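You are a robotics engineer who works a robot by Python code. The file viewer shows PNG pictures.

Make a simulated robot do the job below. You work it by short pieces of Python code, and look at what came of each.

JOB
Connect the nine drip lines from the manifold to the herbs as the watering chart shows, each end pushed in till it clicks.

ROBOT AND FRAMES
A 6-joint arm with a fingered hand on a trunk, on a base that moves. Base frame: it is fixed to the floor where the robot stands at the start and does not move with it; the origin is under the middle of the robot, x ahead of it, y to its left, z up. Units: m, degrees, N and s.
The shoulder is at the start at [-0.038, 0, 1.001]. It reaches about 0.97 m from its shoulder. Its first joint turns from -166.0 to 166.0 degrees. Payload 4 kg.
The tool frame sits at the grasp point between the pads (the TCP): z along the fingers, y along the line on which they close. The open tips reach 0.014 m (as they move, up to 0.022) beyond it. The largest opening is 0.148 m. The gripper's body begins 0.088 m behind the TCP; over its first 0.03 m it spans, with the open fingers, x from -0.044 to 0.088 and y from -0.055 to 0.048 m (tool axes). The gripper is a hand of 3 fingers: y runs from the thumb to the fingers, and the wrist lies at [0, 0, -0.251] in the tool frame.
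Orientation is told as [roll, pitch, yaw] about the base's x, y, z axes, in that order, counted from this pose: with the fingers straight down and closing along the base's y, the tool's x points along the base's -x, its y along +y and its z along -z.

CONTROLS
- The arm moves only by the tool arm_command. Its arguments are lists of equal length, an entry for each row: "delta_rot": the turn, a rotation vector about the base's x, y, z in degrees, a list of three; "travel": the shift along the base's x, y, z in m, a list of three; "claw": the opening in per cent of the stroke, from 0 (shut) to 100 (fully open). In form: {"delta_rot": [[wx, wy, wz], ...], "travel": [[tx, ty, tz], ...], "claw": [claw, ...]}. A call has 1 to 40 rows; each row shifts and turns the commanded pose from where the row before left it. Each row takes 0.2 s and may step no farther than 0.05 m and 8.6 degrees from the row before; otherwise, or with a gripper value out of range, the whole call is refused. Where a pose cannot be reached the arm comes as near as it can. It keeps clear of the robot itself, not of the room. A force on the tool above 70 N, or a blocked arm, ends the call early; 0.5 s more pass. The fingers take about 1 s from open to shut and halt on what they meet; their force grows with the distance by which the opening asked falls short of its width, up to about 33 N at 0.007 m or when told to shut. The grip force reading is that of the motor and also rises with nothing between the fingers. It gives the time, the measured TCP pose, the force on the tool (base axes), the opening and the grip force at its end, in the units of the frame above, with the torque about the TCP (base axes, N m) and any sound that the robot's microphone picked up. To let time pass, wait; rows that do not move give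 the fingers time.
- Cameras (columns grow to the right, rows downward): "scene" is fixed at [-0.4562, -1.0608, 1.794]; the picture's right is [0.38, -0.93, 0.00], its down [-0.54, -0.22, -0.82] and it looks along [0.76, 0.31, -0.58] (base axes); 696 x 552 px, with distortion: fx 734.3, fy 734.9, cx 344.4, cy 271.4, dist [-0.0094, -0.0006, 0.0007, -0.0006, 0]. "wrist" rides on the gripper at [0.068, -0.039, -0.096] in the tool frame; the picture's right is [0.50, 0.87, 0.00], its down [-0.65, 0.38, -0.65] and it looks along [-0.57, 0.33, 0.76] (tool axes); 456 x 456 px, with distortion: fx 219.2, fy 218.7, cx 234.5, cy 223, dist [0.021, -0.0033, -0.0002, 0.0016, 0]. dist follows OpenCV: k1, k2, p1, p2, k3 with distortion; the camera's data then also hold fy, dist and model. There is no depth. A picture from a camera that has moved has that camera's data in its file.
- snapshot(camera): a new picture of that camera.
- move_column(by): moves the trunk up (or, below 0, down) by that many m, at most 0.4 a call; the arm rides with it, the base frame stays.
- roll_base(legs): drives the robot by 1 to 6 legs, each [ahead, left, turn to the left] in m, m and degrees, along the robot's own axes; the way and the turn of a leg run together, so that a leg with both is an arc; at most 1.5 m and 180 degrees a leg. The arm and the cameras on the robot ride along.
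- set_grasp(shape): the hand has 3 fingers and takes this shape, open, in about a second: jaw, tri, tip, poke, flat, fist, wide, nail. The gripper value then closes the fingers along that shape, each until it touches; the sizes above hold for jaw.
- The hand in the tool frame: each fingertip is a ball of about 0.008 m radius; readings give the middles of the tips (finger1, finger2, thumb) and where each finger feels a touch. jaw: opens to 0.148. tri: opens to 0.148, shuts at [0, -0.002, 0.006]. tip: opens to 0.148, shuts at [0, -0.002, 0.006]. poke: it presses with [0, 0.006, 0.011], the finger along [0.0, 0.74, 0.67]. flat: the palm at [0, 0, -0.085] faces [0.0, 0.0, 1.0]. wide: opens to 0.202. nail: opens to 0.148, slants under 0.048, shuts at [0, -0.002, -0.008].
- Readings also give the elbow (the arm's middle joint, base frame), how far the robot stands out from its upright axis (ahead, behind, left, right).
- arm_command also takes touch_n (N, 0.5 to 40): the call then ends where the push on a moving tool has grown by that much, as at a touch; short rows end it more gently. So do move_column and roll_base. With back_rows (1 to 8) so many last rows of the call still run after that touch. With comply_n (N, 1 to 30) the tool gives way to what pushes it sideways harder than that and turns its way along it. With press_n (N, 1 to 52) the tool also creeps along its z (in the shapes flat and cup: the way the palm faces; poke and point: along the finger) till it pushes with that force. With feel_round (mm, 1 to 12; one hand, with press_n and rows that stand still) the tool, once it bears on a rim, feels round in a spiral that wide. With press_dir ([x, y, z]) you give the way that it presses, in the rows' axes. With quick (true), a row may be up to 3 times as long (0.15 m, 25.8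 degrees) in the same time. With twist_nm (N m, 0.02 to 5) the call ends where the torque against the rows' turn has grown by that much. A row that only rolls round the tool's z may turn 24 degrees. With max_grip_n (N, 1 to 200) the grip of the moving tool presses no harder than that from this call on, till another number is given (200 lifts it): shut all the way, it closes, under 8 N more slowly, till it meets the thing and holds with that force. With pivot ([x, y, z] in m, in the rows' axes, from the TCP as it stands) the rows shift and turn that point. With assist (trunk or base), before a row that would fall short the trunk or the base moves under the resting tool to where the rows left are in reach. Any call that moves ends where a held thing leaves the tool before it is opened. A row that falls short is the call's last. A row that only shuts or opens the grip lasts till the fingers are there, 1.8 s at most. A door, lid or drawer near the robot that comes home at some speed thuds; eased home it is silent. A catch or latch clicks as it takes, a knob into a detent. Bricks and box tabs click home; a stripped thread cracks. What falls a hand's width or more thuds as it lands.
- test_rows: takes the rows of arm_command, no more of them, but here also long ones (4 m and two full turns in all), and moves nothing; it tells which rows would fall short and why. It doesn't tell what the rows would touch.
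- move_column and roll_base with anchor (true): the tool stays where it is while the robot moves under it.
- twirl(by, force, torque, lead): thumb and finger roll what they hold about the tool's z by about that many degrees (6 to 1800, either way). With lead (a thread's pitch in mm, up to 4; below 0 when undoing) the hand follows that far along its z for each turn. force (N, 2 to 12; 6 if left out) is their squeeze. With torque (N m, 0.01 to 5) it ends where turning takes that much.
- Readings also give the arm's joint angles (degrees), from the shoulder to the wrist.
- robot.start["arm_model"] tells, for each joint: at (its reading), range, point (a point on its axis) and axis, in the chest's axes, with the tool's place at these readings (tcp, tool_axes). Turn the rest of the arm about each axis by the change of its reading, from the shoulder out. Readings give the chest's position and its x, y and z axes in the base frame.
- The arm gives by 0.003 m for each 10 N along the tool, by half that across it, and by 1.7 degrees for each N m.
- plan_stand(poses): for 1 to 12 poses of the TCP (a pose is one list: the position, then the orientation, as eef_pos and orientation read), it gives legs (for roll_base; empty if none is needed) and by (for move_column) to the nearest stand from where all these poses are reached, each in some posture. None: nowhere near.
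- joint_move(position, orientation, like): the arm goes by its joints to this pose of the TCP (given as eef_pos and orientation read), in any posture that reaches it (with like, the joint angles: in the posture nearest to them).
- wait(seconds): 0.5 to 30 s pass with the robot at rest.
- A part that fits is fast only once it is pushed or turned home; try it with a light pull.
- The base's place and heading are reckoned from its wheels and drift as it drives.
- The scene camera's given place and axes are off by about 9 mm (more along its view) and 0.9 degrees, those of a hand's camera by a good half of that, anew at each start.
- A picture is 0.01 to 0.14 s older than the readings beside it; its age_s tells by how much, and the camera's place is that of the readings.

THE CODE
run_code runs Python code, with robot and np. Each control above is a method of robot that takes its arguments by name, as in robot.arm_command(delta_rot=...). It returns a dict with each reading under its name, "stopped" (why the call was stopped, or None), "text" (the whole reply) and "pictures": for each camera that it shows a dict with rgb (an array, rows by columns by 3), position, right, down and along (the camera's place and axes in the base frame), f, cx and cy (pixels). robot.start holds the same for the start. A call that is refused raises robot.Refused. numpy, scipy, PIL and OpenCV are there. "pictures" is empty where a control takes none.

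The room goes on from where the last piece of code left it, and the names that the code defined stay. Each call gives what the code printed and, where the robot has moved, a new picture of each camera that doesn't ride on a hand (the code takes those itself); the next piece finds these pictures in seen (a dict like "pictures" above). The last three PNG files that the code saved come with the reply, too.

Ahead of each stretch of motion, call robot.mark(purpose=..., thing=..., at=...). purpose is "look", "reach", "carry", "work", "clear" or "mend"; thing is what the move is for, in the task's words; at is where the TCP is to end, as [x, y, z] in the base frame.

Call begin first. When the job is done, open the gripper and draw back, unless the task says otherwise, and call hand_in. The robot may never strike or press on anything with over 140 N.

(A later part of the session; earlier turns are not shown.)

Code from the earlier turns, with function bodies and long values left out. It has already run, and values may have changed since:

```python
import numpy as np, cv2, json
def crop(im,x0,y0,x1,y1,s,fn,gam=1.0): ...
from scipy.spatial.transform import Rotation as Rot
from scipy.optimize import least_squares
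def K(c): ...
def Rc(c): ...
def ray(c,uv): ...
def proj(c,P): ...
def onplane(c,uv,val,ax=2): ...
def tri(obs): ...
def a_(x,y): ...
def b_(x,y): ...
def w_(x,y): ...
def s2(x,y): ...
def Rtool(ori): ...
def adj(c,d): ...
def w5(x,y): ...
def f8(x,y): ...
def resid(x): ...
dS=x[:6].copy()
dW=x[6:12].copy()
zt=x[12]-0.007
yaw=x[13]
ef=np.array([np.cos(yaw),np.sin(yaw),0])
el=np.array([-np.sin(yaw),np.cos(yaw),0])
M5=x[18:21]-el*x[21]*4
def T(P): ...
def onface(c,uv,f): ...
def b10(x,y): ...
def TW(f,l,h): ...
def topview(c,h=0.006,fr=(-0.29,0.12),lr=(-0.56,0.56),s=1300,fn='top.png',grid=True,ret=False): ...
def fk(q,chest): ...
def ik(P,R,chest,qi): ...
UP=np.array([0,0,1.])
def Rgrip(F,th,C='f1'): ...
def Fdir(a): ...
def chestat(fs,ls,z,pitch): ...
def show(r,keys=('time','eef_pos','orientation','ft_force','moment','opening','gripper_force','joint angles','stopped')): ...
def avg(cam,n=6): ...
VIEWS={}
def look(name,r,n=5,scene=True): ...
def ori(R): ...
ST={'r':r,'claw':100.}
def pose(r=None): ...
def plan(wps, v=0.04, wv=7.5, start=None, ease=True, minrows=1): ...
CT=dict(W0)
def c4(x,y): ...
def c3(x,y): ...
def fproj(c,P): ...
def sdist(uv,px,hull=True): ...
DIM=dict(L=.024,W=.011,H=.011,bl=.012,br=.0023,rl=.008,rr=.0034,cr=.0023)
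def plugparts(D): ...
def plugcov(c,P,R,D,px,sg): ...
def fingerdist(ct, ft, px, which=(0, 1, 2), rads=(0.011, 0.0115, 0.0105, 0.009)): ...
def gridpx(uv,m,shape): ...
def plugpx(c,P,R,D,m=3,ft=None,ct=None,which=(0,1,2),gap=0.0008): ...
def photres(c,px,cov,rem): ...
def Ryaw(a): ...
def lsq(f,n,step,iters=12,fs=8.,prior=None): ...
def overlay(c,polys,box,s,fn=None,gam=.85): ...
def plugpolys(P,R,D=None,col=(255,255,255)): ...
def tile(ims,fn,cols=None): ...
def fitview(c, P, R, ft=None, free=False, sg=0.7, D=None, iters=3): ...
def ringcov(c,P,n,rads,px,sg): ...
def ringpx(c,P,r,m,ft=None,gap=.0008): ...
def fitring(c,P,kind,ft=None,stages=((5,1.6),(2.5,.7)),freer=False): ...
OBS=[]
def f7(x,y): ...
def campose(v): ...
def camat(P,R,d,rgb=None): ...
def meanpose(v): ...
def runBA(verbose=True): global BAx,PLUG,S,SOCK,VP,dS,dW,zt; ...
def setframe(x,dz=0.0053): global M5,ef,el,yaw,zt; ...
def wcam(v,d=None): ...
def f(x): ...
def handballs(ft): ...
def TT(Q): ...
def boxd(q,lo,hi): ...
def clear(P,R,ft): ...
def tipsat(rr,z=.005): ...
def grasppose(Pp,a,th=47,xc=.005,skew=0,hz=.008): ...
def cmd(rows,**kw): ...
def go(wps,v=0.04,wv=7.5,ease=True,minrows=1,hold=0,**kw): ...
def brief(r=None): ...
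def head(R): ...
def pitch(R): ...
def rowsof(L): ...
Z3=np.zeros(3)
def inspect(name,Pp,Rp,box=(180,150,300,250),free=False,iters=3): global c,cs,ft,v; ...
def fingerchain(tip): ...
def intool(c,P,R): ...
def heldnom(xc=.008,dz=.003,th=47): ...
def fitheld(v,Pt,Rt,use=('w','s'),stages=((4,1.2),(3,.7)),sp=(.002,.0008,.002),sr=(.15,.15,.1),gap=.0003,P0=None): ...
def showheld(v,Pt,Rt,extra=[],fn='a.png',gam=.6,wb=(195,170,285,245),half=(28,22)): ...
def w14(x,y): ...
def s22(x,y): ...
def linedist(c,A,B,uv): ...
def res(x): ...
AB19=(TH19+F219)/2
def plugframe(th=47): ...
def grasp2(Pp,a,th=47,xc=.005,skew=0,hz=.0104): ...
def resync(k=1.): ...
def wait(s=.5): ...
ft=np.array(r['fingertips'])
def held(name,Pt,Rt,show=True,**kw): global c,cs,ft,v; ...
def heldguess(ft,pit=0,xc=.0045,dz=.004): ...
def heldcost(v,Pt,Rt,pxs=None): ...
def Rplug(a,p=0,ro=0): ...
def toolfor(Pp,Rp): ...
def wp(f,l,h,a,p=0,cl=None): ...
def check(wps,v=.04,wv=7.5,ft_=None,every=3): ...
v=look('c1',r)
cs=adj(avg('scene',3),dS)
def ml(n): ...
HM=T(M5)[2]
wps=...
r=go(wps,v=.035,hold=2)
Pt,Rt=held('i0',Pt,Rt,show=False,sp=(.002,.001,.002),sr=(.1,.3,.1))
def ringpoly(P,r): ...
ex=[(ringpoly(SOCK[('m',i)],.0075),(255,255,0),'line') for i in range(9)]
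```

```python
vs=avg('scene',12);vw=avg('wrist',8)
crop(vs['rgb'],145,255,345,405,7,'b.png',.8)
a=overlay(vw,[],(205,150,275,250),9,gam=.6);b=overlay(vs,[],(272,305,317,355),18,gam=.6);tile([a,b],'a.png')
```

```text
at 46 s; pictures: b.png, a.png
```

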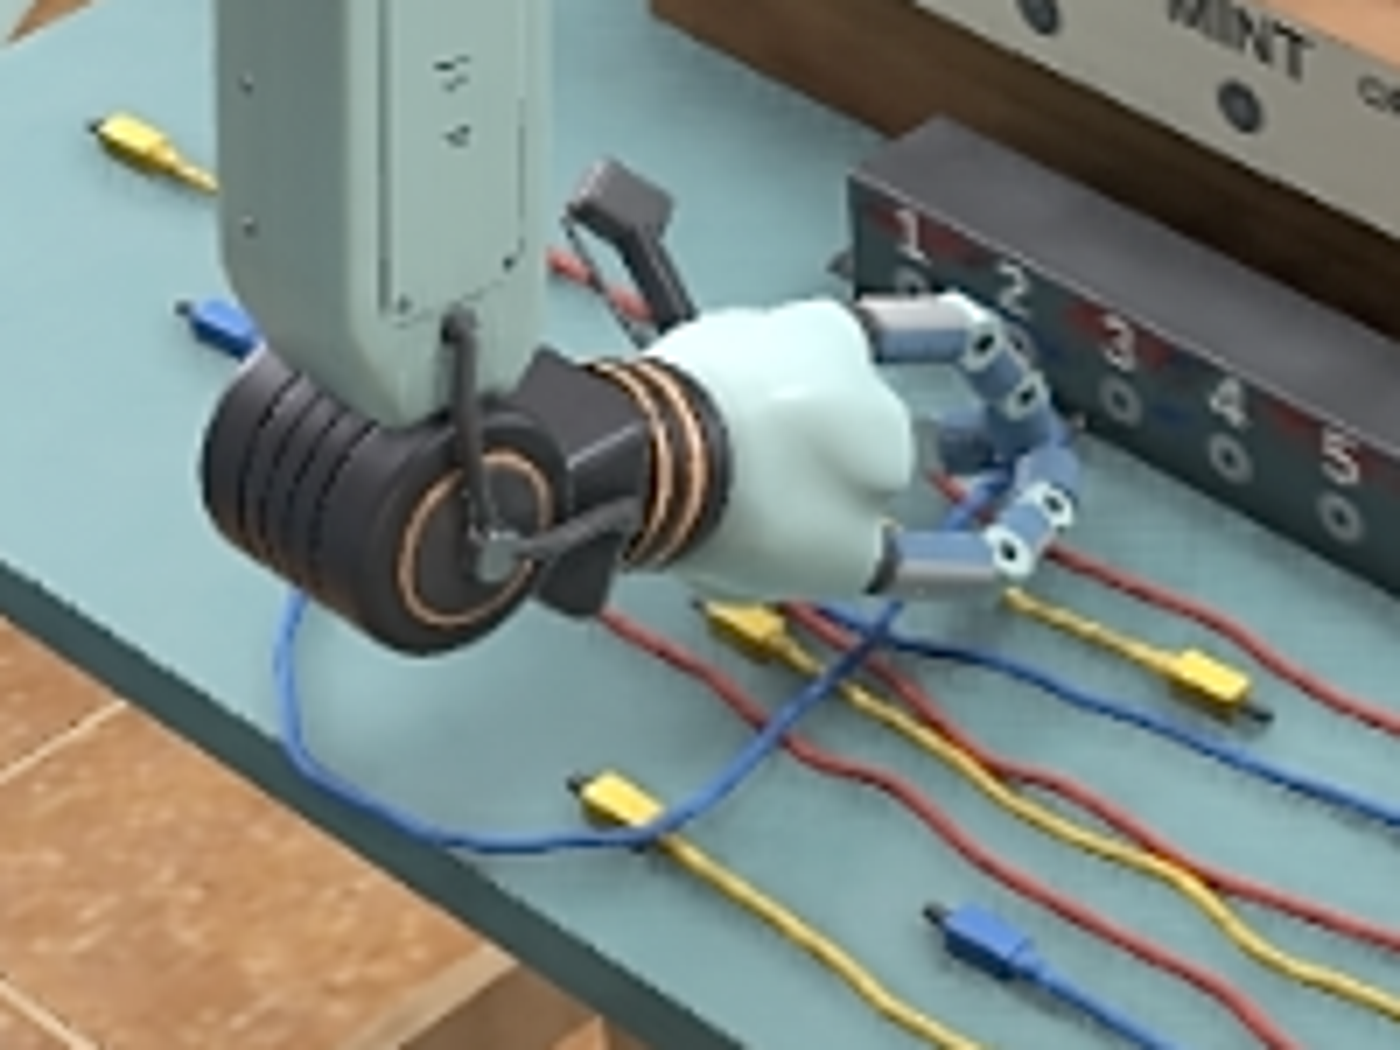

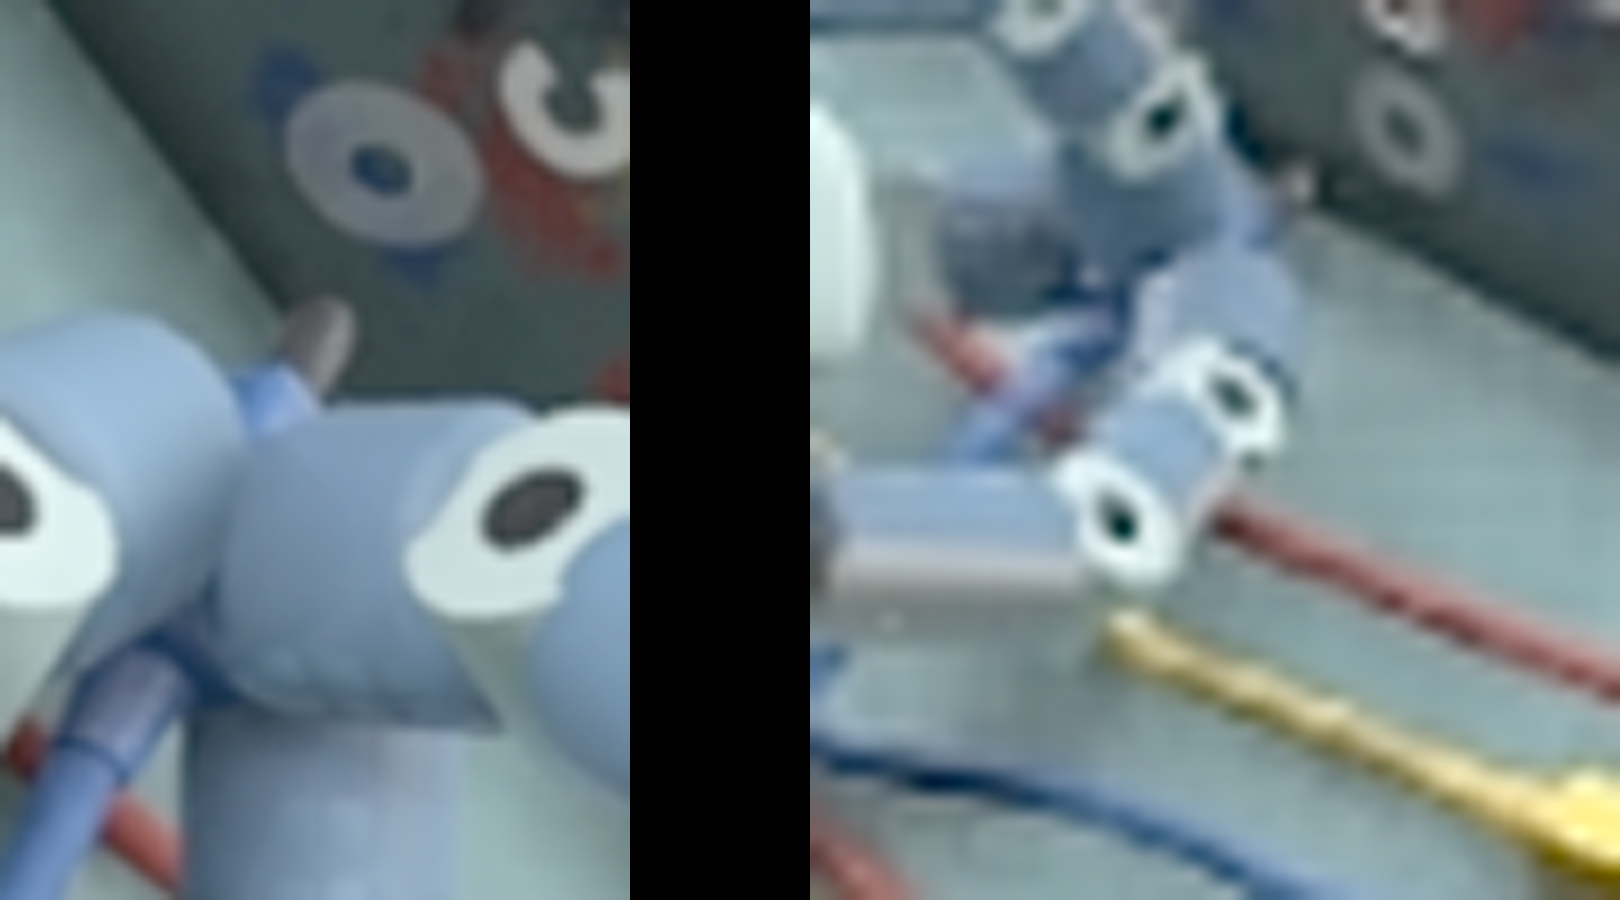

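```python
RING={'m':[.0075,.0028],'p':[.0085,.0036,.0028]}
def ringobs(nm,kinds='mp',maxd=.33,verbose=True,skip=()):
    v=VIEWS[nm];c=wcam(v);ft=v['r']['fingertips'];o=[];out=[]
    for k,P in SOCK.items():
        if k[0] not in kinds or k in skip or k in USED: continue
        q=Rc(c).T@(P-c['position']);u=fproj(c,P)[0]
        if q[2]<.03 or np.linalg.norm(q)>maxd or not(12<u[0]<444 and 12<u[1]<444): continue
        if fingerdist(adj(CT,dW),ft,u[None])[0]<.005 or u[1]>370: continue
        P2,rr,e=fitring(c,P,k[0],ft,((6,2.5),(4,1.3),(2.5,.7)),True);u2=fproj(c,P2)[0]
        o.append('%s%d dl%.1f dh%.1f r%s e%.0f'%(k[0],k[1]+1,(P2-P)@el*1e3,(P2-P)[2]*1e3,(rr*1000).round(1),e))
        if np.linalg.norm(P2-P)<.006 and e<14 and abs(rr[0]-RING[k[0]][0])<.0008: out.append((nm,k,u2))
    if verbose: print(o)
    return out
USED=set()
ro=ringobs('i0');print(len(ro))
Pt0,Rt0,e,sh=fitheld(VIEWS['c0'],*heldguess(VIEWS['c0']['r']['fingertips'],-17,.005),sp=(.002,.001,.002),sr=(.1,.3,.1))
v['w']['rgb']=vw['rgb'];v['s']['rgb']=vs['rgb']
Pt,Rt,e,sh=fitheld(v,Pt0,Rt0,stages=((2,.8),(2,.7)),sp=(.001,.0007,.001),sr=(.05,.08,.06));Rn=plugframe()
print(e,sh,(Rn.T@(Pt-AB19)*1000).round(1),np.degrees(Rot.from_matrix(Rn.T@Rt).as_rotvec()).round(1),(Rn.T@(Pt0-AB19)*1000).round(1),np.degrees(Rot.from_matrix(Rn.T@Rt0).as_rotvec()).round(1))
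showheld(v,Pt,Rt,ex,wb=(200,150,280,250),half=(22,24))
```

```text
['m1 dl2.2 dh1.4 r[8.3 3. ] e2', 'm2 dl2.3 dh1.4 r[8.4 2.9] e2', 'm3 dl2.5 dh1.3 r[8.4 2.6] e3', 'p4 dl1.7 dh1.3 r[8.9 3.7 3.1] e2', 'p5 dl1.9 dh1.2 r[9.  3.9 2.8] e1', 'p6 dl1.9 dh1.1 r[8.9 3.1 3.4] e2']
3
13.566608588838116 [-0.0515  0.4723] [ 8.5 -2.1 -4.1] [ 2.6 13.6  5.4] [ 7.2 -2.2 -4.7] [ 7.7 14.2  2.2]
held at [-0.0401  0.0912  0.0265] head 2.5 pitch 2.6 roll -2.1
at 46 s; pictures: a.png
```

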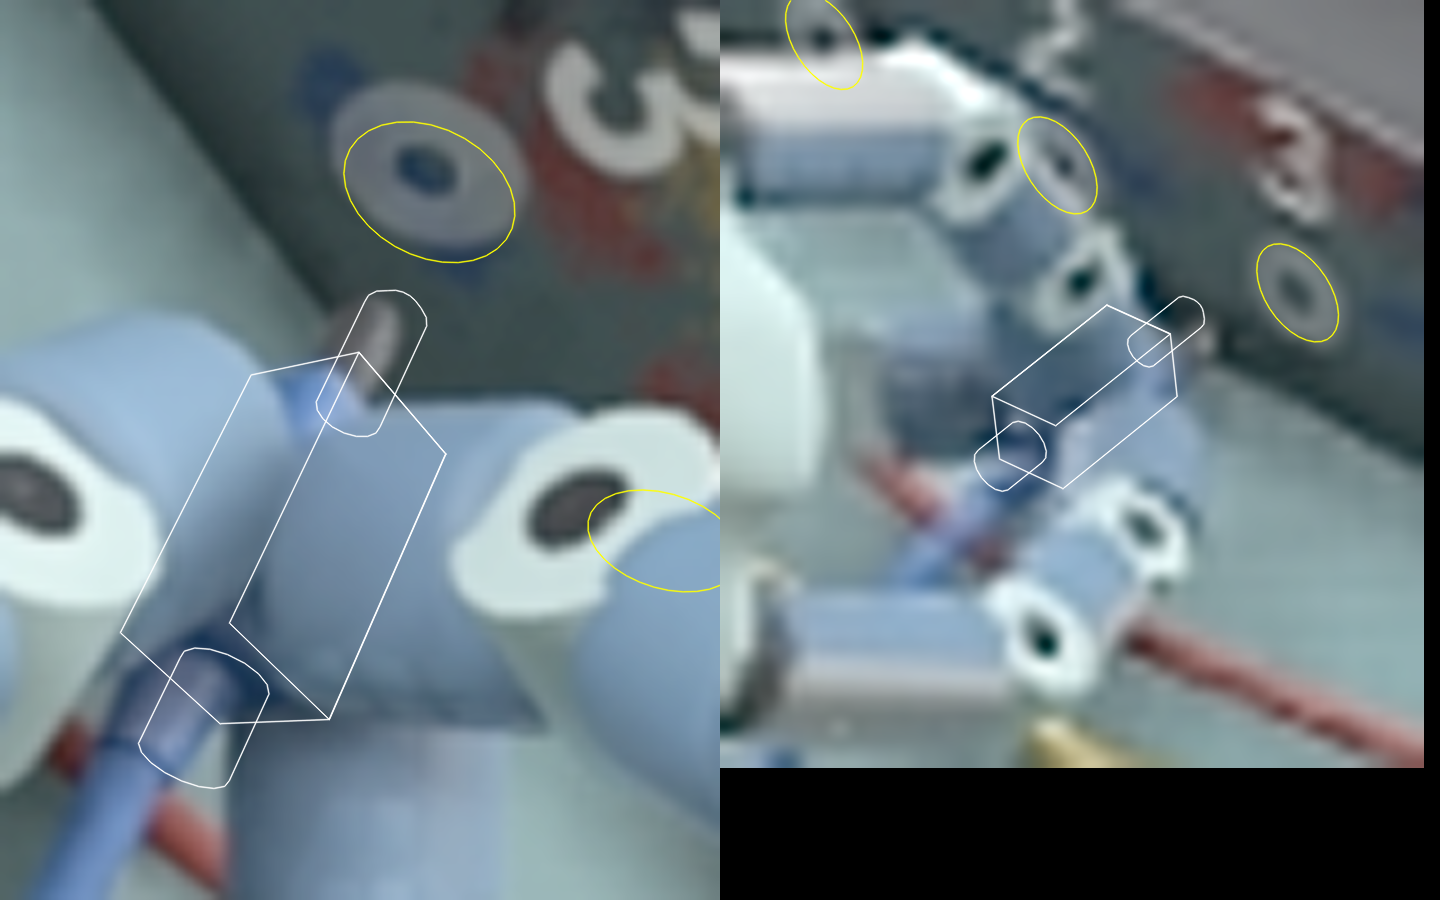

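```python
RING={'m':[.0083,.0028],'p':[.0088,.0037,.003]}
ro=ringobs('i0',maxd=.40);OBS+=ro
Pq,Rq,e=fitview(wcam(VIEWS['g0']),PLUG['B2R'],Ryaw(yaw-np.pi/2),VIEWS['g0']['r']['fingertips']);OBS.append(('g0','B2R',fproj(wcam(VIEWS['g0']),Pq)[0]))
for nm,ks in(('g0',['Y2R','Y3R']),('i0',[])):
    for k in ks:
        cc=wcam(VIEWS[nm]);Pq,Rq,e=fitview(cc,PLUG[k],Ryaw(yaw-np.pi/2),VIEWS[nm]['r']['fingertips']);print(k,e,(Pq-PLUG[k])*1e3);OBS.append((nm,k,fproj(cc,Pq)[0]))
x=runBA();setframe(x,.0053);print(T(SOCK[('p',4)]),T(M5),zt)
```

```text
['m1 dl2.2 dh1.5 r[8.4 3. ] e2', 'm2 dl2.3 dh1.4 r[8.5 2.9] e2', 'm3 dl2.5 dh1.4 r[8.4 2.6] e4', 'p4 dl1.7 dh1.3 r[9.  3.7 3.1] e3', 'p5 dl1.9 dh1.2 r[9.  3.9 2.8] e1', 'p6 dl1.9 dh1.1 r[8.9 3.4 3. ] e2']
Y2R 11.406054614971337 [ 0.3703 -0.5207 -0.2575]
Y3R 12.591251998420804 [ 0.2555 -0.494  -0.2496]
cost 31.418245588028142 304
dS [-0.002  -0.0063  0.017   0.0221  0.001  -0.0091] 
dW [-0.0027 -0.0011 -0.0027  0.     -0.0011  0.0018] [0.0003 0.0006 0.0008 0.0017 0.0014 0.0015] 
zplug 0.8041869007666768 0.0006850018973057526 yaw -17.362698341752832 
p [ 0.7314 -0.5934  0.9064 -0.0037] [0.0008 0.0007 0.0008 0.0018] 
m [ 0.6821 -0.5778  0.8204] [0.0008 0.0007 0.0008] 
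base [-0.0048 -0.0008  0.0032] fing [ 0.0656 -0.0463  0.0775 -0.0146  0.0086  0.0075]
g0 [-0.1  0.4  0.   0.   0.1 -0.2]
h0 [ 0.8  0.8  0.3 -0.  -0.6 -0. ]
h1 [-0.1 -0.6 -0.1 -0.2  0.1  0.6]
i0 [-0.1 -0.6 -0.6 -0.1  0.3 -0.1]
stand [-0.3  0.  -0.1  0.4  0.4 -0.3]
start [-0.1 -0.   0.4  0.5 -0.7  0.4]
[ 0.0517 -0.0002  0.1075] [0.     0.     0.0215] 0.7988869007666768
at 46 s; pictures: none, as the robot has not moved
```

```python
_meanpose=meanpose
def readpose(v):
    P1,R1=campose(v);P2,R2=pose(v['r']);return (P1+P2)/2,Rot.from_matrix([R1,R2]).mean().as_matrix()
def meanpose(v): return v['true'] if 'true' in v and not BAMODE[0] else readpose(v)
BAMODE=[False]
def locate(nm,verbose=True,**kw):
    v=VIEWS[nm];v.pop('true',None);P0,R0_=readpose(v);ro=ringobs(nm,maxd=.36,verbose=verbose,**kw);v['ro']=ro
    g=lambda x:(P0+x[:3],Rot.from_rotvec(x[3:]).as_matrix()@R0_)
    def res(x):
        cc=camat(*g(x),dW);return np.concatenate([x[:3]/.0015,x[3:]/.003]+[(fproj(cc,SOCK[k])[0]-u)/.25 for n,k,u in ro])
    s=least_squares(res,np.zeros(6),x_scale=.001,loss='soft_l1',f_scale=2);v['true']=g(s.x);sd=np.sqrt(np.diag(np.linalg.inv(s.jac.T@s.jac)))
    B=np.c_[ef,el,UP];print('located by',len(ro),'rings: shift',(B.T@s.x[:3]*1e3).round(1),'sd',(sd[:3]*1e3).round(1),'rot',np.degrees(s.x[3:]).round(2),'res',np.abs(s.fun[6:]).max().round(1) if ro else None)
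    return v['true']
TIPC=np.array([DIM['L']/2+DIM['bl']-.002,0,0]);RELE=np.array([-DIM['L']/2-DIM['rl'],0,0])
def clickfit(v,w={},s={},pit=-12,yw=0,sdp=12):
    P,R=meanpose(v);ft=np.array(v['r']['fingertips']);cw=intool(wcam(v),P,R);csn=intool(adj(v['s'],dS),P,R);Rn=plugframe();mid=(ft[1]+ft[2])/2
    L,W_,H=DIM['L']/2,DIM['W']/2,DIM['H']/2
    def g(x):
        Rt=Rn@Rot.from_euler('ZYX',[x[3],-x[4],x[5]],degrees=True).as_matrix();return mid+Rt@(np.array([L*1e3-x[0],x[1],-x[2]])*1e-3),Rt
    pts={'tip':TIPC,'rel':RELE,'flt':np.array([L,W_,H]),'flb':np.array([L,W_,-H]),'frt':np.array([L,-W_,H]),'rrt':np.array([-L,-W_,H]),'rlt':np.array([-L,W_,H])}
    def res(x):
        Pt,Rt=g(x);r=[(x[0]-5.5)/2.5,(x[1]-LAT0)/.7,(x[2]-4.3)/1.5,(x[3]-yw)/6,(x[4]-pit)/sdp,x[5]/6]
        for cc,D_,sg in((cw,w,.6),(csn,s,.5)):
            for k,u in D_.items():
                if k in pts: r+=list((fproj(cc,Pt+Rt@pts[k])[0]-u)/(sg*(1 if k=='tip' else 1.5)))
                else: r.append(linedist(cc,Pt,Pt+Rt[:,0]*.02,u)/(sg*1.3))
        return r
    so=least_squares(res,[5,0,4,yw,pit,0]);print('xc,lat,dz,yaw,pitch,roll',so.x.round(1),'res',so.fun.round(1));return g(so.x)
LAT0=-1.0
def px_(x0,y0,s,xo=0): return lambda x,y:(x0+(x-xo+.5)/s-.5,y0+(y+.5)/s-.5)
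locate('i0');cw9=px_(205,150,9);cs18=px_(272,305,18,810)
Pt,Rt=clickfit(v,w={'tip':cw9(328,326),'ax':cw9(305,372),'rel':cw9(96,762),'flt':cw9(290,367)},s={'tip':cs18(1295,185),'ax':cs18(1020,385)})
ex=[(ringpoly(SOCK[('m',i)],.0083),(255,255,0),'line') for i in range(9)]
showheld(v,Pt,Rt,ex,wb=(200,150,280,250),half=(22,24))
```

```text
['m1 dl0.7 dh0.5 r[8.5 3. ] e2', 'm2 dl0.6 dh0.5 r[8.5 2.9] e2', 'm3 dl0.6 dh0.5 r[8.5 2.6] e4', 'p4 dl0.5 dh0.6 r[9.  3.7 3.1] e3', 'p5 dl0.6 dh0.6 r[9.  3.9 2.8] e1', 'p6 dl0.5 dh0.5 r[9.  3.5 3. ] e2']
located by 6 rings: shift [ 0.1 -0.6 -0.6] sd [0.2 0.1 0.2] rot [-0.03  0.01 -0.01] res 0.3
xc,lat,dz,yaw,pitch,roll [  5.1  -0.9   6.    4.  -12.1   3.4] res [-0.2  0.2  1.1  0.7 -0.   0.6 -0.   1.  -0.1  0.4 -0.3  0.2 -1.  -1.1 -0.2 -0.5]
held at [-0.0413  0.0899  0.0238] head 0.9 pitch 4.1 roll -1.6
at 46 s; pictures: a.png
```

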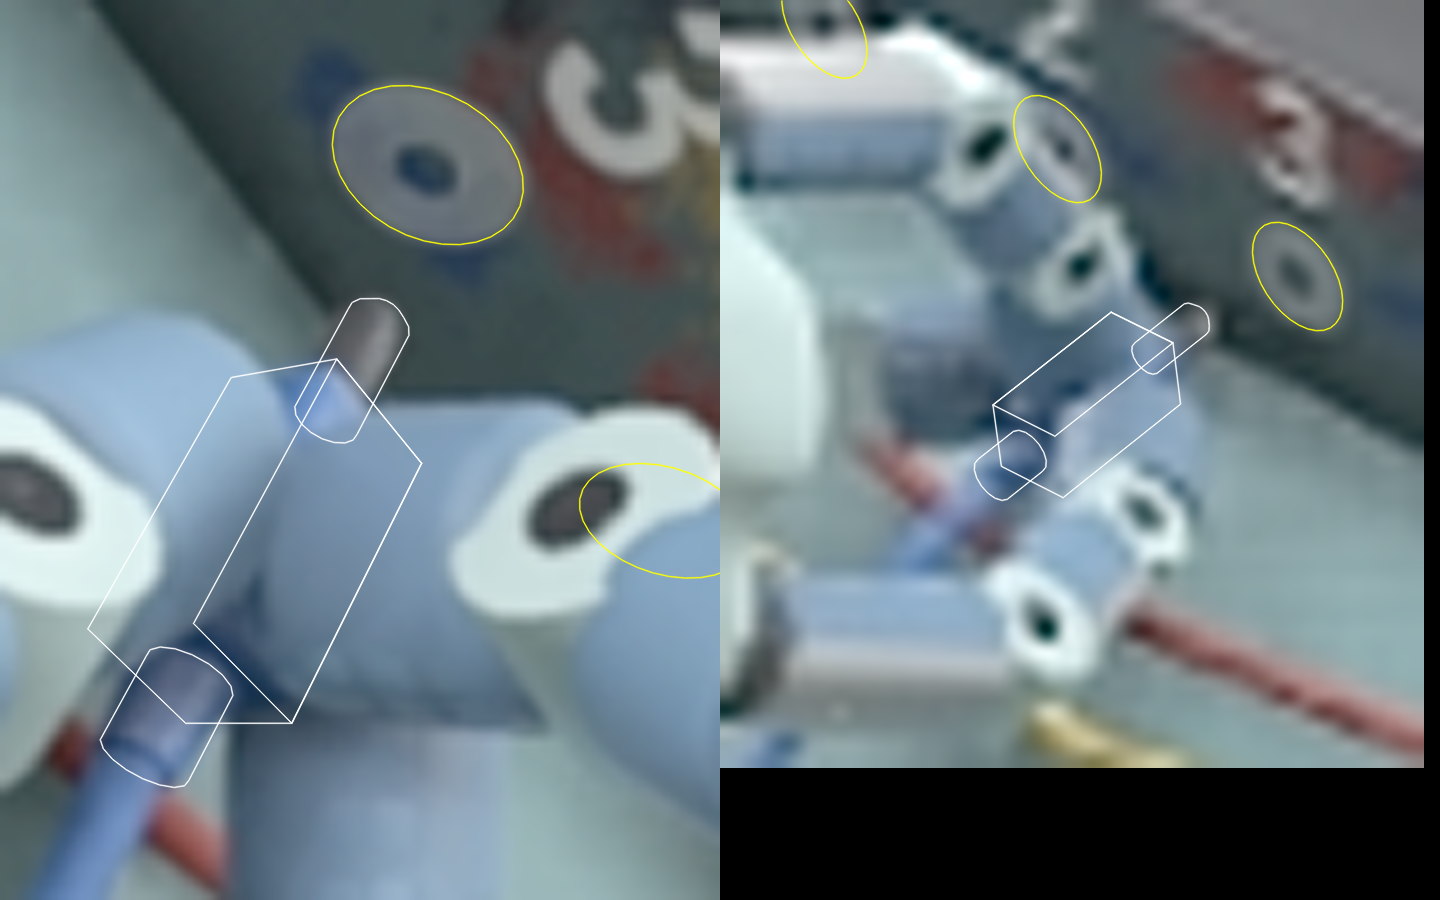

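```python
TIPL=DIM['L']/2+DIM['bl']
def relwp(v,Ptar,Rtar,cl=None):
    # commanded pose that brings the true pose (as located in view v) to the target
    P,R=meanpose(v);Pc,Rc_=ST['cmd'];return (Pc+Ptar-P,Rtar@R.T@Rc_,cl)
def aim(v,key,gap,off=(0,0),pit=0,yw=0):
    Rp=Rplug(yw,pit,np.degrees(np.arcsin((meanpose(v)[1]@Rt)[2,1])));tip=SOCK[key]-ef*gap+el*off[0]+UP*off[1]
    return relwp(v,*toolfor(tip-Rp[:,0]*TIPL,Rp))
def tipat(v,key):
    P,R=meanpose(v);d=P+R@(Pt+Rt[:,0]*TIPL)-SOCK[key];print('tip from socket (f,l,h) mm',(np.array([d@ef,d@el,d[2]])*1e3).round(1))
def sview(nm,key,fn='a.png',loc=True,plug=True):
    global v,ft
    v=look(nm,ST['r']);ft=np.array(ST['r']['fingertips'])
    if loc: locate(nm,verbose=False,skip=(key,))
    P,R=meanpose(v);cc=wcam(v);cs=adj(v['s'],dS);pol=[(ringpoly(SOCK[key],RING[key[0]][0]),(255,255,0),'line'),(SOCK[key][None],(255,255,0),'pt')]
    if plug: pol+=plugpolys(P+R@Pt,R@Rt)[2:]
    u=fproj(cs,P+R@Pt)[0].astype(int);v['sbox']=(u[0]-22,u[1]-24)
    tile([overlay(cc,pol,(205,155,285,245),8,gam=.6),overlay(cs,pol,(u[0]-22,u[1]-24,u[0]+22,u[1]+21),16,gam=.6)],fn);tipat(v,key)
key=('m',2)
w_1=aim(v,key,.003)
robot.mark(purpose='work',thing='blue drip line into outlet 3',at=list(w_1[0]+ef*.014))
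r=go([w_1],v=.008,wv=3,hold=1);brief();sview('i1',key,'a.png')
```

```text
t 47.1 T [-0.0337  0.091   0.0366] err mm [ 2.5  0.8 -0.8] F(f,l,z) [0.7 0.  0.2] open 0.0093 grip 9.1 stop None
   fingertips: [[0.0007, -0.0001, 0.0019], [-0.0094, 0.0062, 0.0062], [-0.0004, -0.013, 0.005]] | touch: [[-0.0039, -0.0021, 0.0057], [-0.008, 0.002, 0.0049], [-0.0024, -0.0086, 0.0049]] | joint angles: [-15.0, 54.0, 0.0, 122.9, 18.5, -62.2, 60.2]
located by 5 rings: shift [-0.6 -0.8  0.2] sd [0.2 0.1 0.2] rot [-0.05  0.   -0.07] res 0.5
tip from socket (f,l,h) mm [-3.8 -0.5  1.4]
at 47 s; pictures: scene, a.png
```

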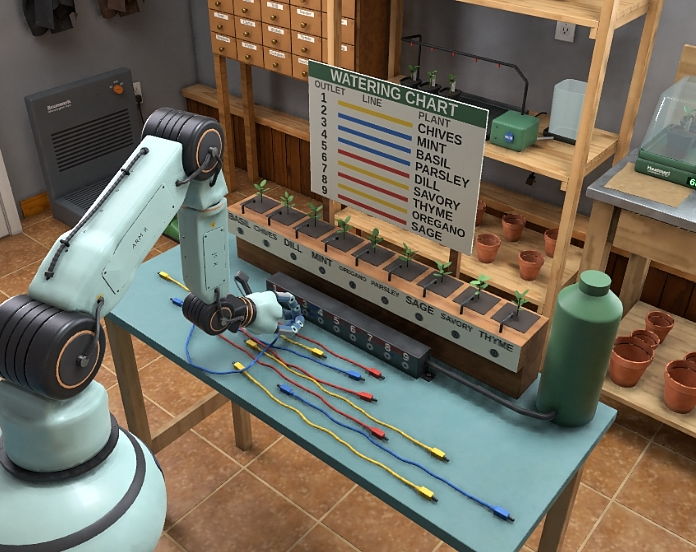

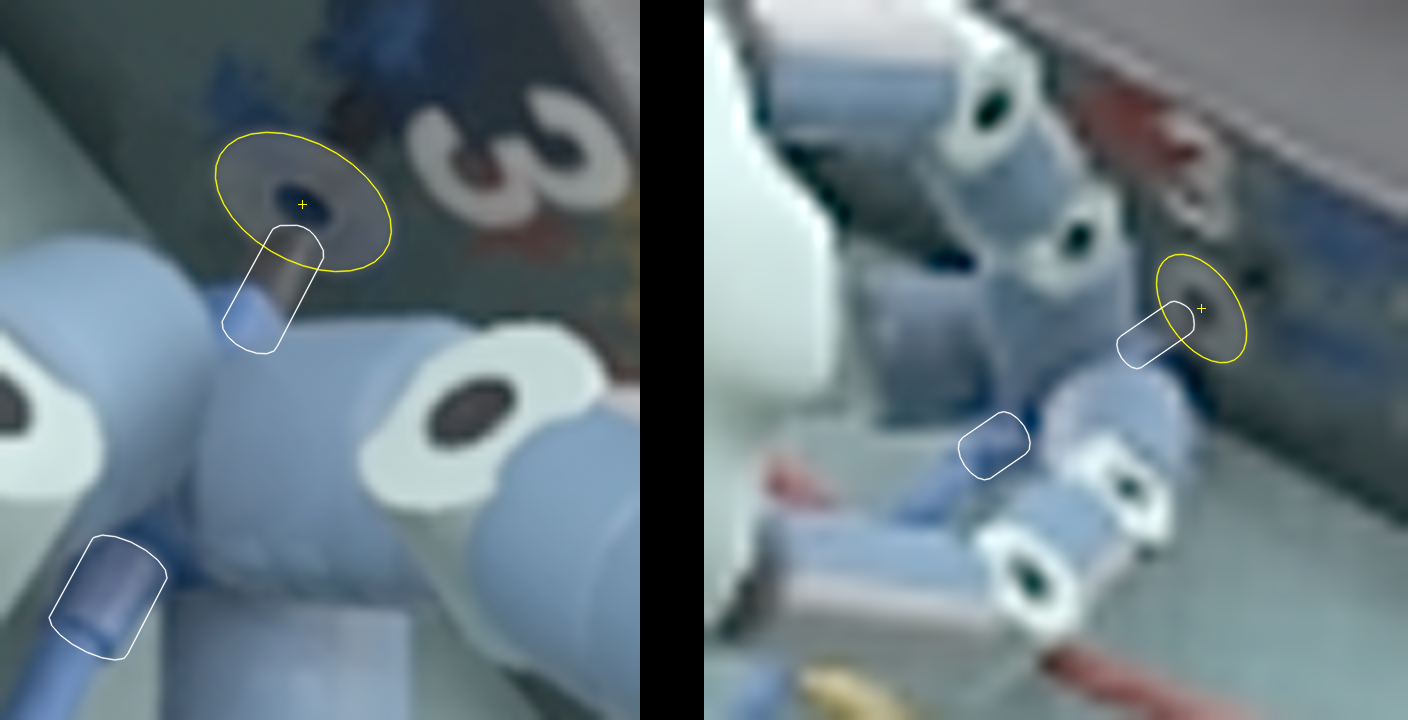

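```python
r=cmd(rowsof([(ef*.0015+el*.0005-UP*.0013,0)]+[(ef*.0022,0)]*6),touch_n=5);brief();sview('i2',key,'a.png')
```

```text
t 48.7 T [-0.0312  0.0899  0.0359] err mm [0. 0. 0.] F(f,l,z) [-1.4 -0.3 -0.3] open 0.0099 grip 11.9 stop stopped in row 5: the force on the tool changed by as much as was asked; the commanded pose now lies on the row's line, as far along as the tool got
   fingertips: [[-0.0015, -0.0015, 0.0015], [-0.0114, 0.0064, 0.0064], [-0.0004, -0.013, 0.005]] | touch: [[-0.0042, -0.0034, 0.0066], [-0.0079, 0.0016, 0.0046], [-0.0019, -0.0094, 0.0048]] | joint angles: [-14.8, 54.1, 0.0, 122.2, 18.3, -61.6, 60.0] | stopped in row 5: the force on the tool changed by as much as was asked; the commanded pose now lies on the row's line, as far along as the tool got
located by 5 rings: shift [ 0.4 -1.1  0.3] sd [0.2 0.1 0.2] rot [-0.07  0.01 -0.09] res 0.6
tip from socket (f,l,h) mm [ 0.1 -1.2  1.1]
at 49 s; pictures: scene, a.png
```

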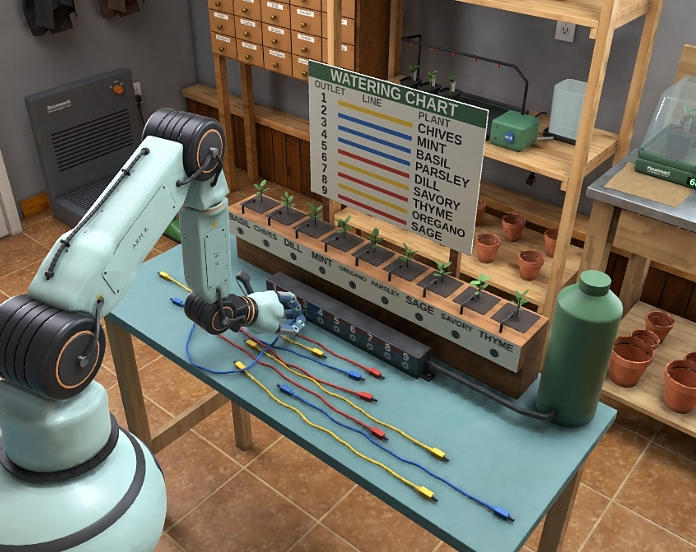

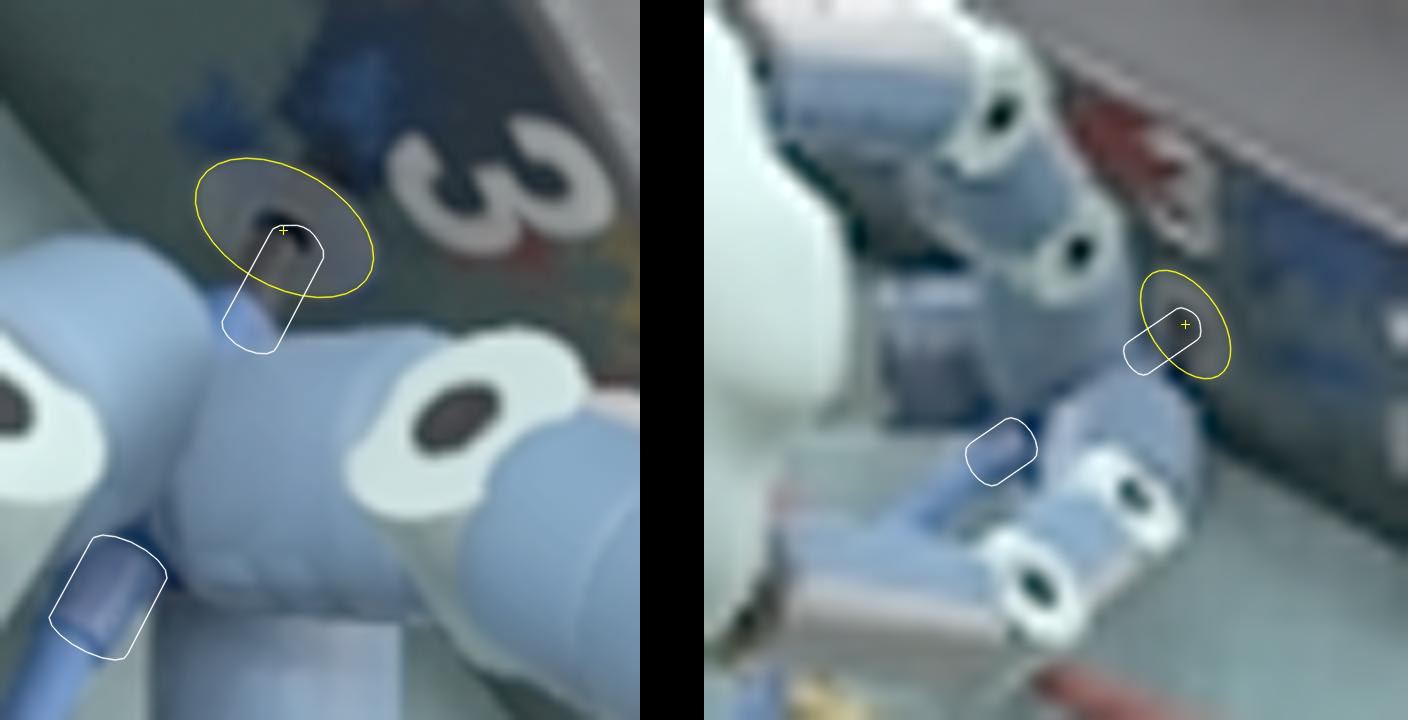

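```python
vw=avg('wrist',16)
def enh(im,box,s,lo=None,hi=None):
    x0,y0,x1,y1=box;a=im[y0:y1,x0:x1].astype(float);lo=np.percentile(a,.5) if lo is None else lo;hi=np.percentile(a,80) if hi is None else hi
    return cv2.resize((np.clip((a-lo)/(hi-lo),0,1)**.8*255).astype(np.uint8),None,fx=s,fy=s,interpolation=cv2.INTER_CUBIC)
tile([enh(VIEWS['i1']['w']['rgb'],(222,165,262,205),17,0,120),enh(vw['rgb'],(222,165,262,205),17,0,120)],'a.png')
```

```text
at 49 s; pictures: a.png
```

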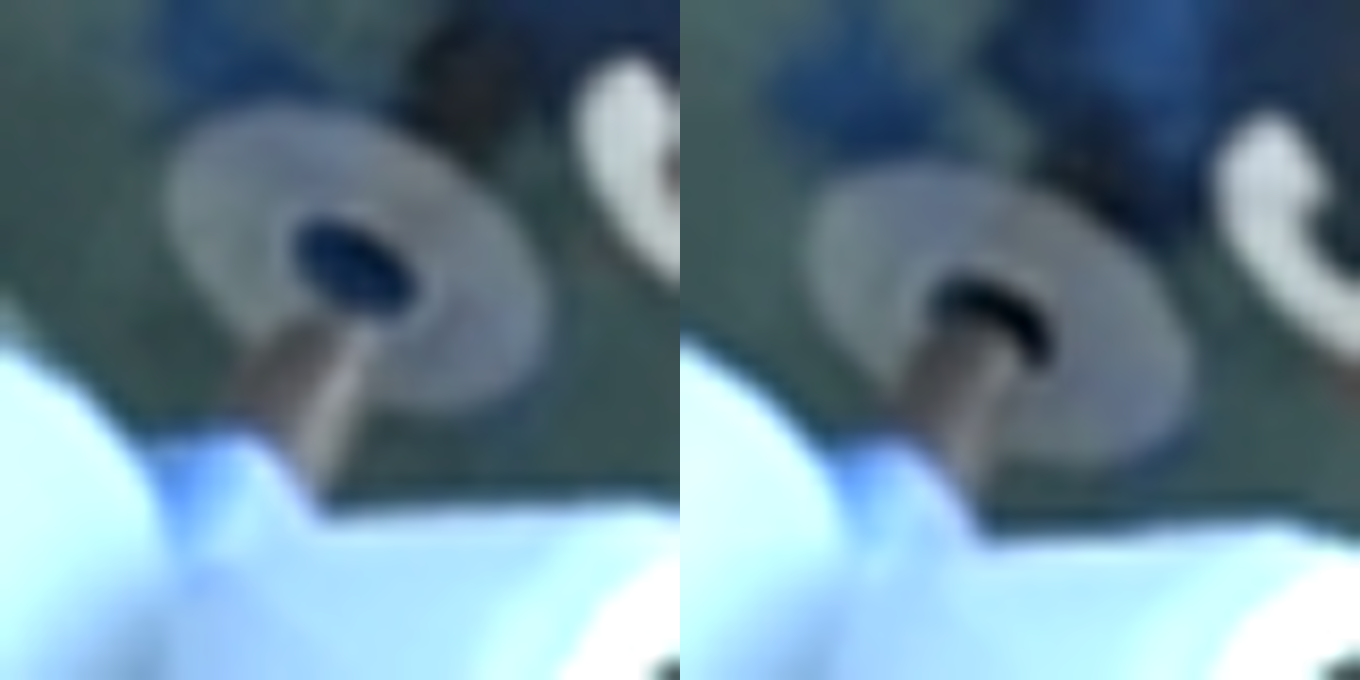

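```python
r=cmd(rowsof([(ef*.001+el*.0006+UP*.0003,0)]+[(ef*.0018,0)]*8),touch_n=11);brief();sview('i3',key,'a.png')
```

```text
t 50.4 T [-0.0291  0.0917  0.0362] err mm [0. 0. 0.] F(f,l,z) [-3.4 -0.2 -0.1] open 0.0105 grip 12.3 stop stopped in row 6: the force on the tool changed by as much as was asked; the commanded pose now lies on the row's line, as far along as the tool got
   fingertips: [[-0.0015, -0.0015, 0.0015], [-0.0114, 0.0064, 0.0064], [-0.0004, -0.013, 0.005]] | touch: [[-0.0059, -0.0036, 0.0053], [-0.0085, 0.0018, 0.0052], [-0.002, -0.009, 0.0046]] | joint angles: [-14.9, 53.9, 0.0, 121.9, 18.6, -60.7, 59.8] | stopped in row 6: the force on the tool changed by as much as was asked; the commanded pose now lies on the row's line, as far along as the tool got
located by 5 rings: shift [-0.3 -1.1  0.8] sd [0.1 0.1 0.2] rot [-0.05  0.01 -0.06] res 0.6
tip from socket (f,l,h) mm [ 0.9 -0.1  0.9]
at 50 s; pictures: scene, a.png
```

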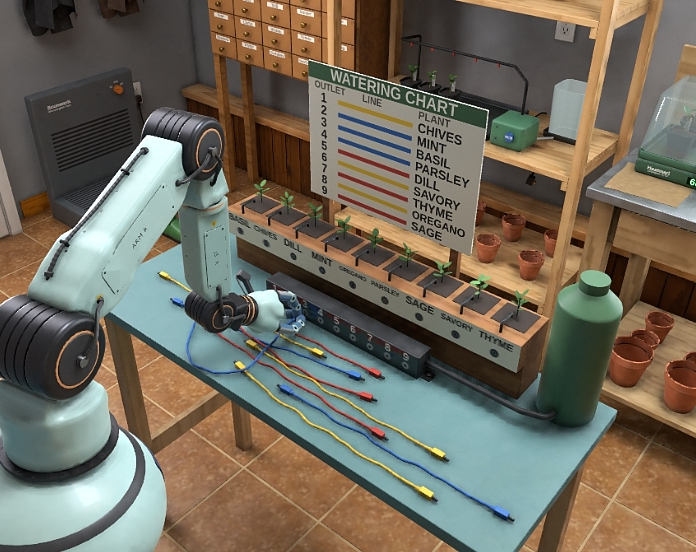

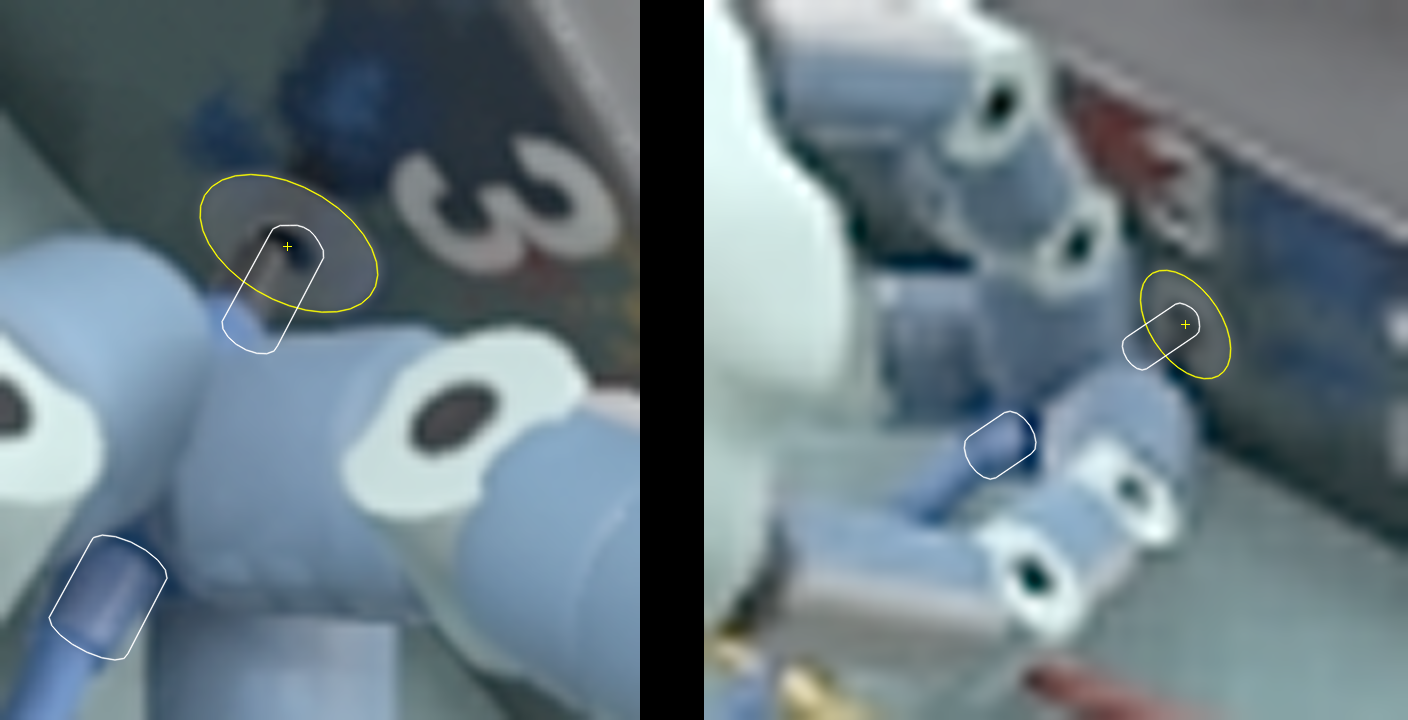

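```python
vw=avg('wrist',16);v['w']['rgb']=vw['rgb'];cc=wcam(v)
a=enh(vw['rgb'],(222,168,262,208),20,0,120)
for d,col in((UP,(255,0,0)),(el,(0,255,0)),(-ef,(255,255,0))):
    u=(fproj(cc,np.array([SOCK[key],SOCK[key]+d*.005]))-[222,168]+.5)*20;cv2.line(a,tuple(u[0].astype(int)),tuple(u[1].astype(int)),col,1)
    print((u[1]-u[0])/5)
tile([a,enh(vw['rgb'],(205,205,245,245),20,0,200)],'a.png')
```

```text
[22.4647 -3.3964]
[-15.5681 -20.8543]
[-11.7757  21.3647]
at 50 s; pictures: a.png
```

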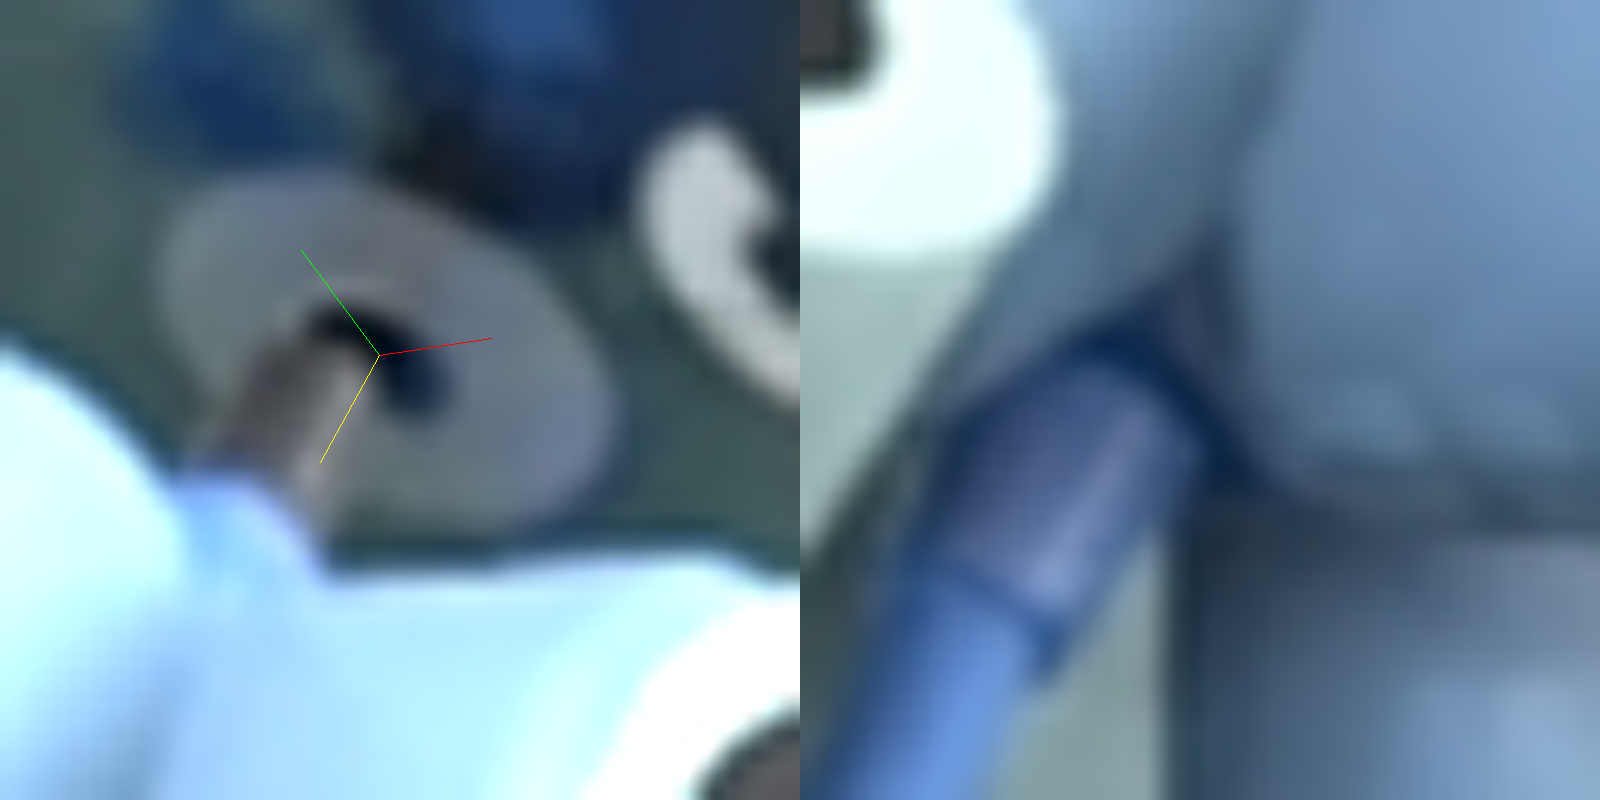

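```python
A_=px_(222,168,20);B_=px_(205,205,20,800)
Pt,Rt=clickfit(v,w={'tip':A_(303,402),'ax':A_(270,465),'rel':B_(980,620),'flt':A_(245,485)},pit=-17,yw=4)
tipat(v,key);P,R=meanpose(v);print('plug pitch',pitch(R@Rt),'head',head(R@Rt))
def tiprows(v,moves,cl=0):
    # moves: list of (shift of the barb's tip, turn about it in degrees as a rotation vector)
    P,R=meanpose(v);tipt=Pt+Rt[:,0]*TIPL;L=[]
    for d,w in moves:
        R2=Rot.from_rotvec(w,degrees=True).as_matrix()@R;L.append((d+R@tipt-R2@tipt,cl,w));R=R2
    return rowsof(L)
rows=tiprows(v,[(UP*.0006,-el*.8)]*6+[(Z3,Z3)]*2)
r=cmd(rows,press_n=3,press_dir=[float(a) for a in ef]);brief();sview('i4',key,'a.png')
```

```text
xc,lat,dz,yaw,pitch,roll [  6.5  -0.6   6.4   5.1 -15.2   6.7] res [ 0.4  0.6  1.4  0.2  0.2  1.1  0.   0.3 -0.3  0.3  0.4 -0.  -0.9]
tip from socket (f,l,h) mm [-0.6  0.5 -1.8]
plug pitch -3.673062920952928 head 0.9875608827760339
t 52.5 T [-0.0292  0.0916  0.0374] err mm [0. 0. 0.] F(f,l,z) [-1.8 -0.5  0. ] open 0.0105 grip 11.2 stop None
   fingertips: [[-0.0002, -0.0007, 0.0009], [-0.0107, 0.006, 0.005], [-0.0004, -0.013, 0.005]] | touch: [[-0.0047, -0.0045, 0.0037], [-0.0075, 0.0024, 0.0046], [-0.0029, -0.0088, 0.0046]] | joint angles: [-15.1, 56.8, 0.0, 122.0, 17.9, -68.7, 61.3]
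located by 6 rings: shift [-0.1 -0.4  0.5] sd [0.1 0.1 0.2] rot [-0.08 -0.02 -0.  ] res 0.4
tip from socket (f,l,h) mm [1.4 1.3 2.7]
at 53 s; pictures: scene, a.png
```

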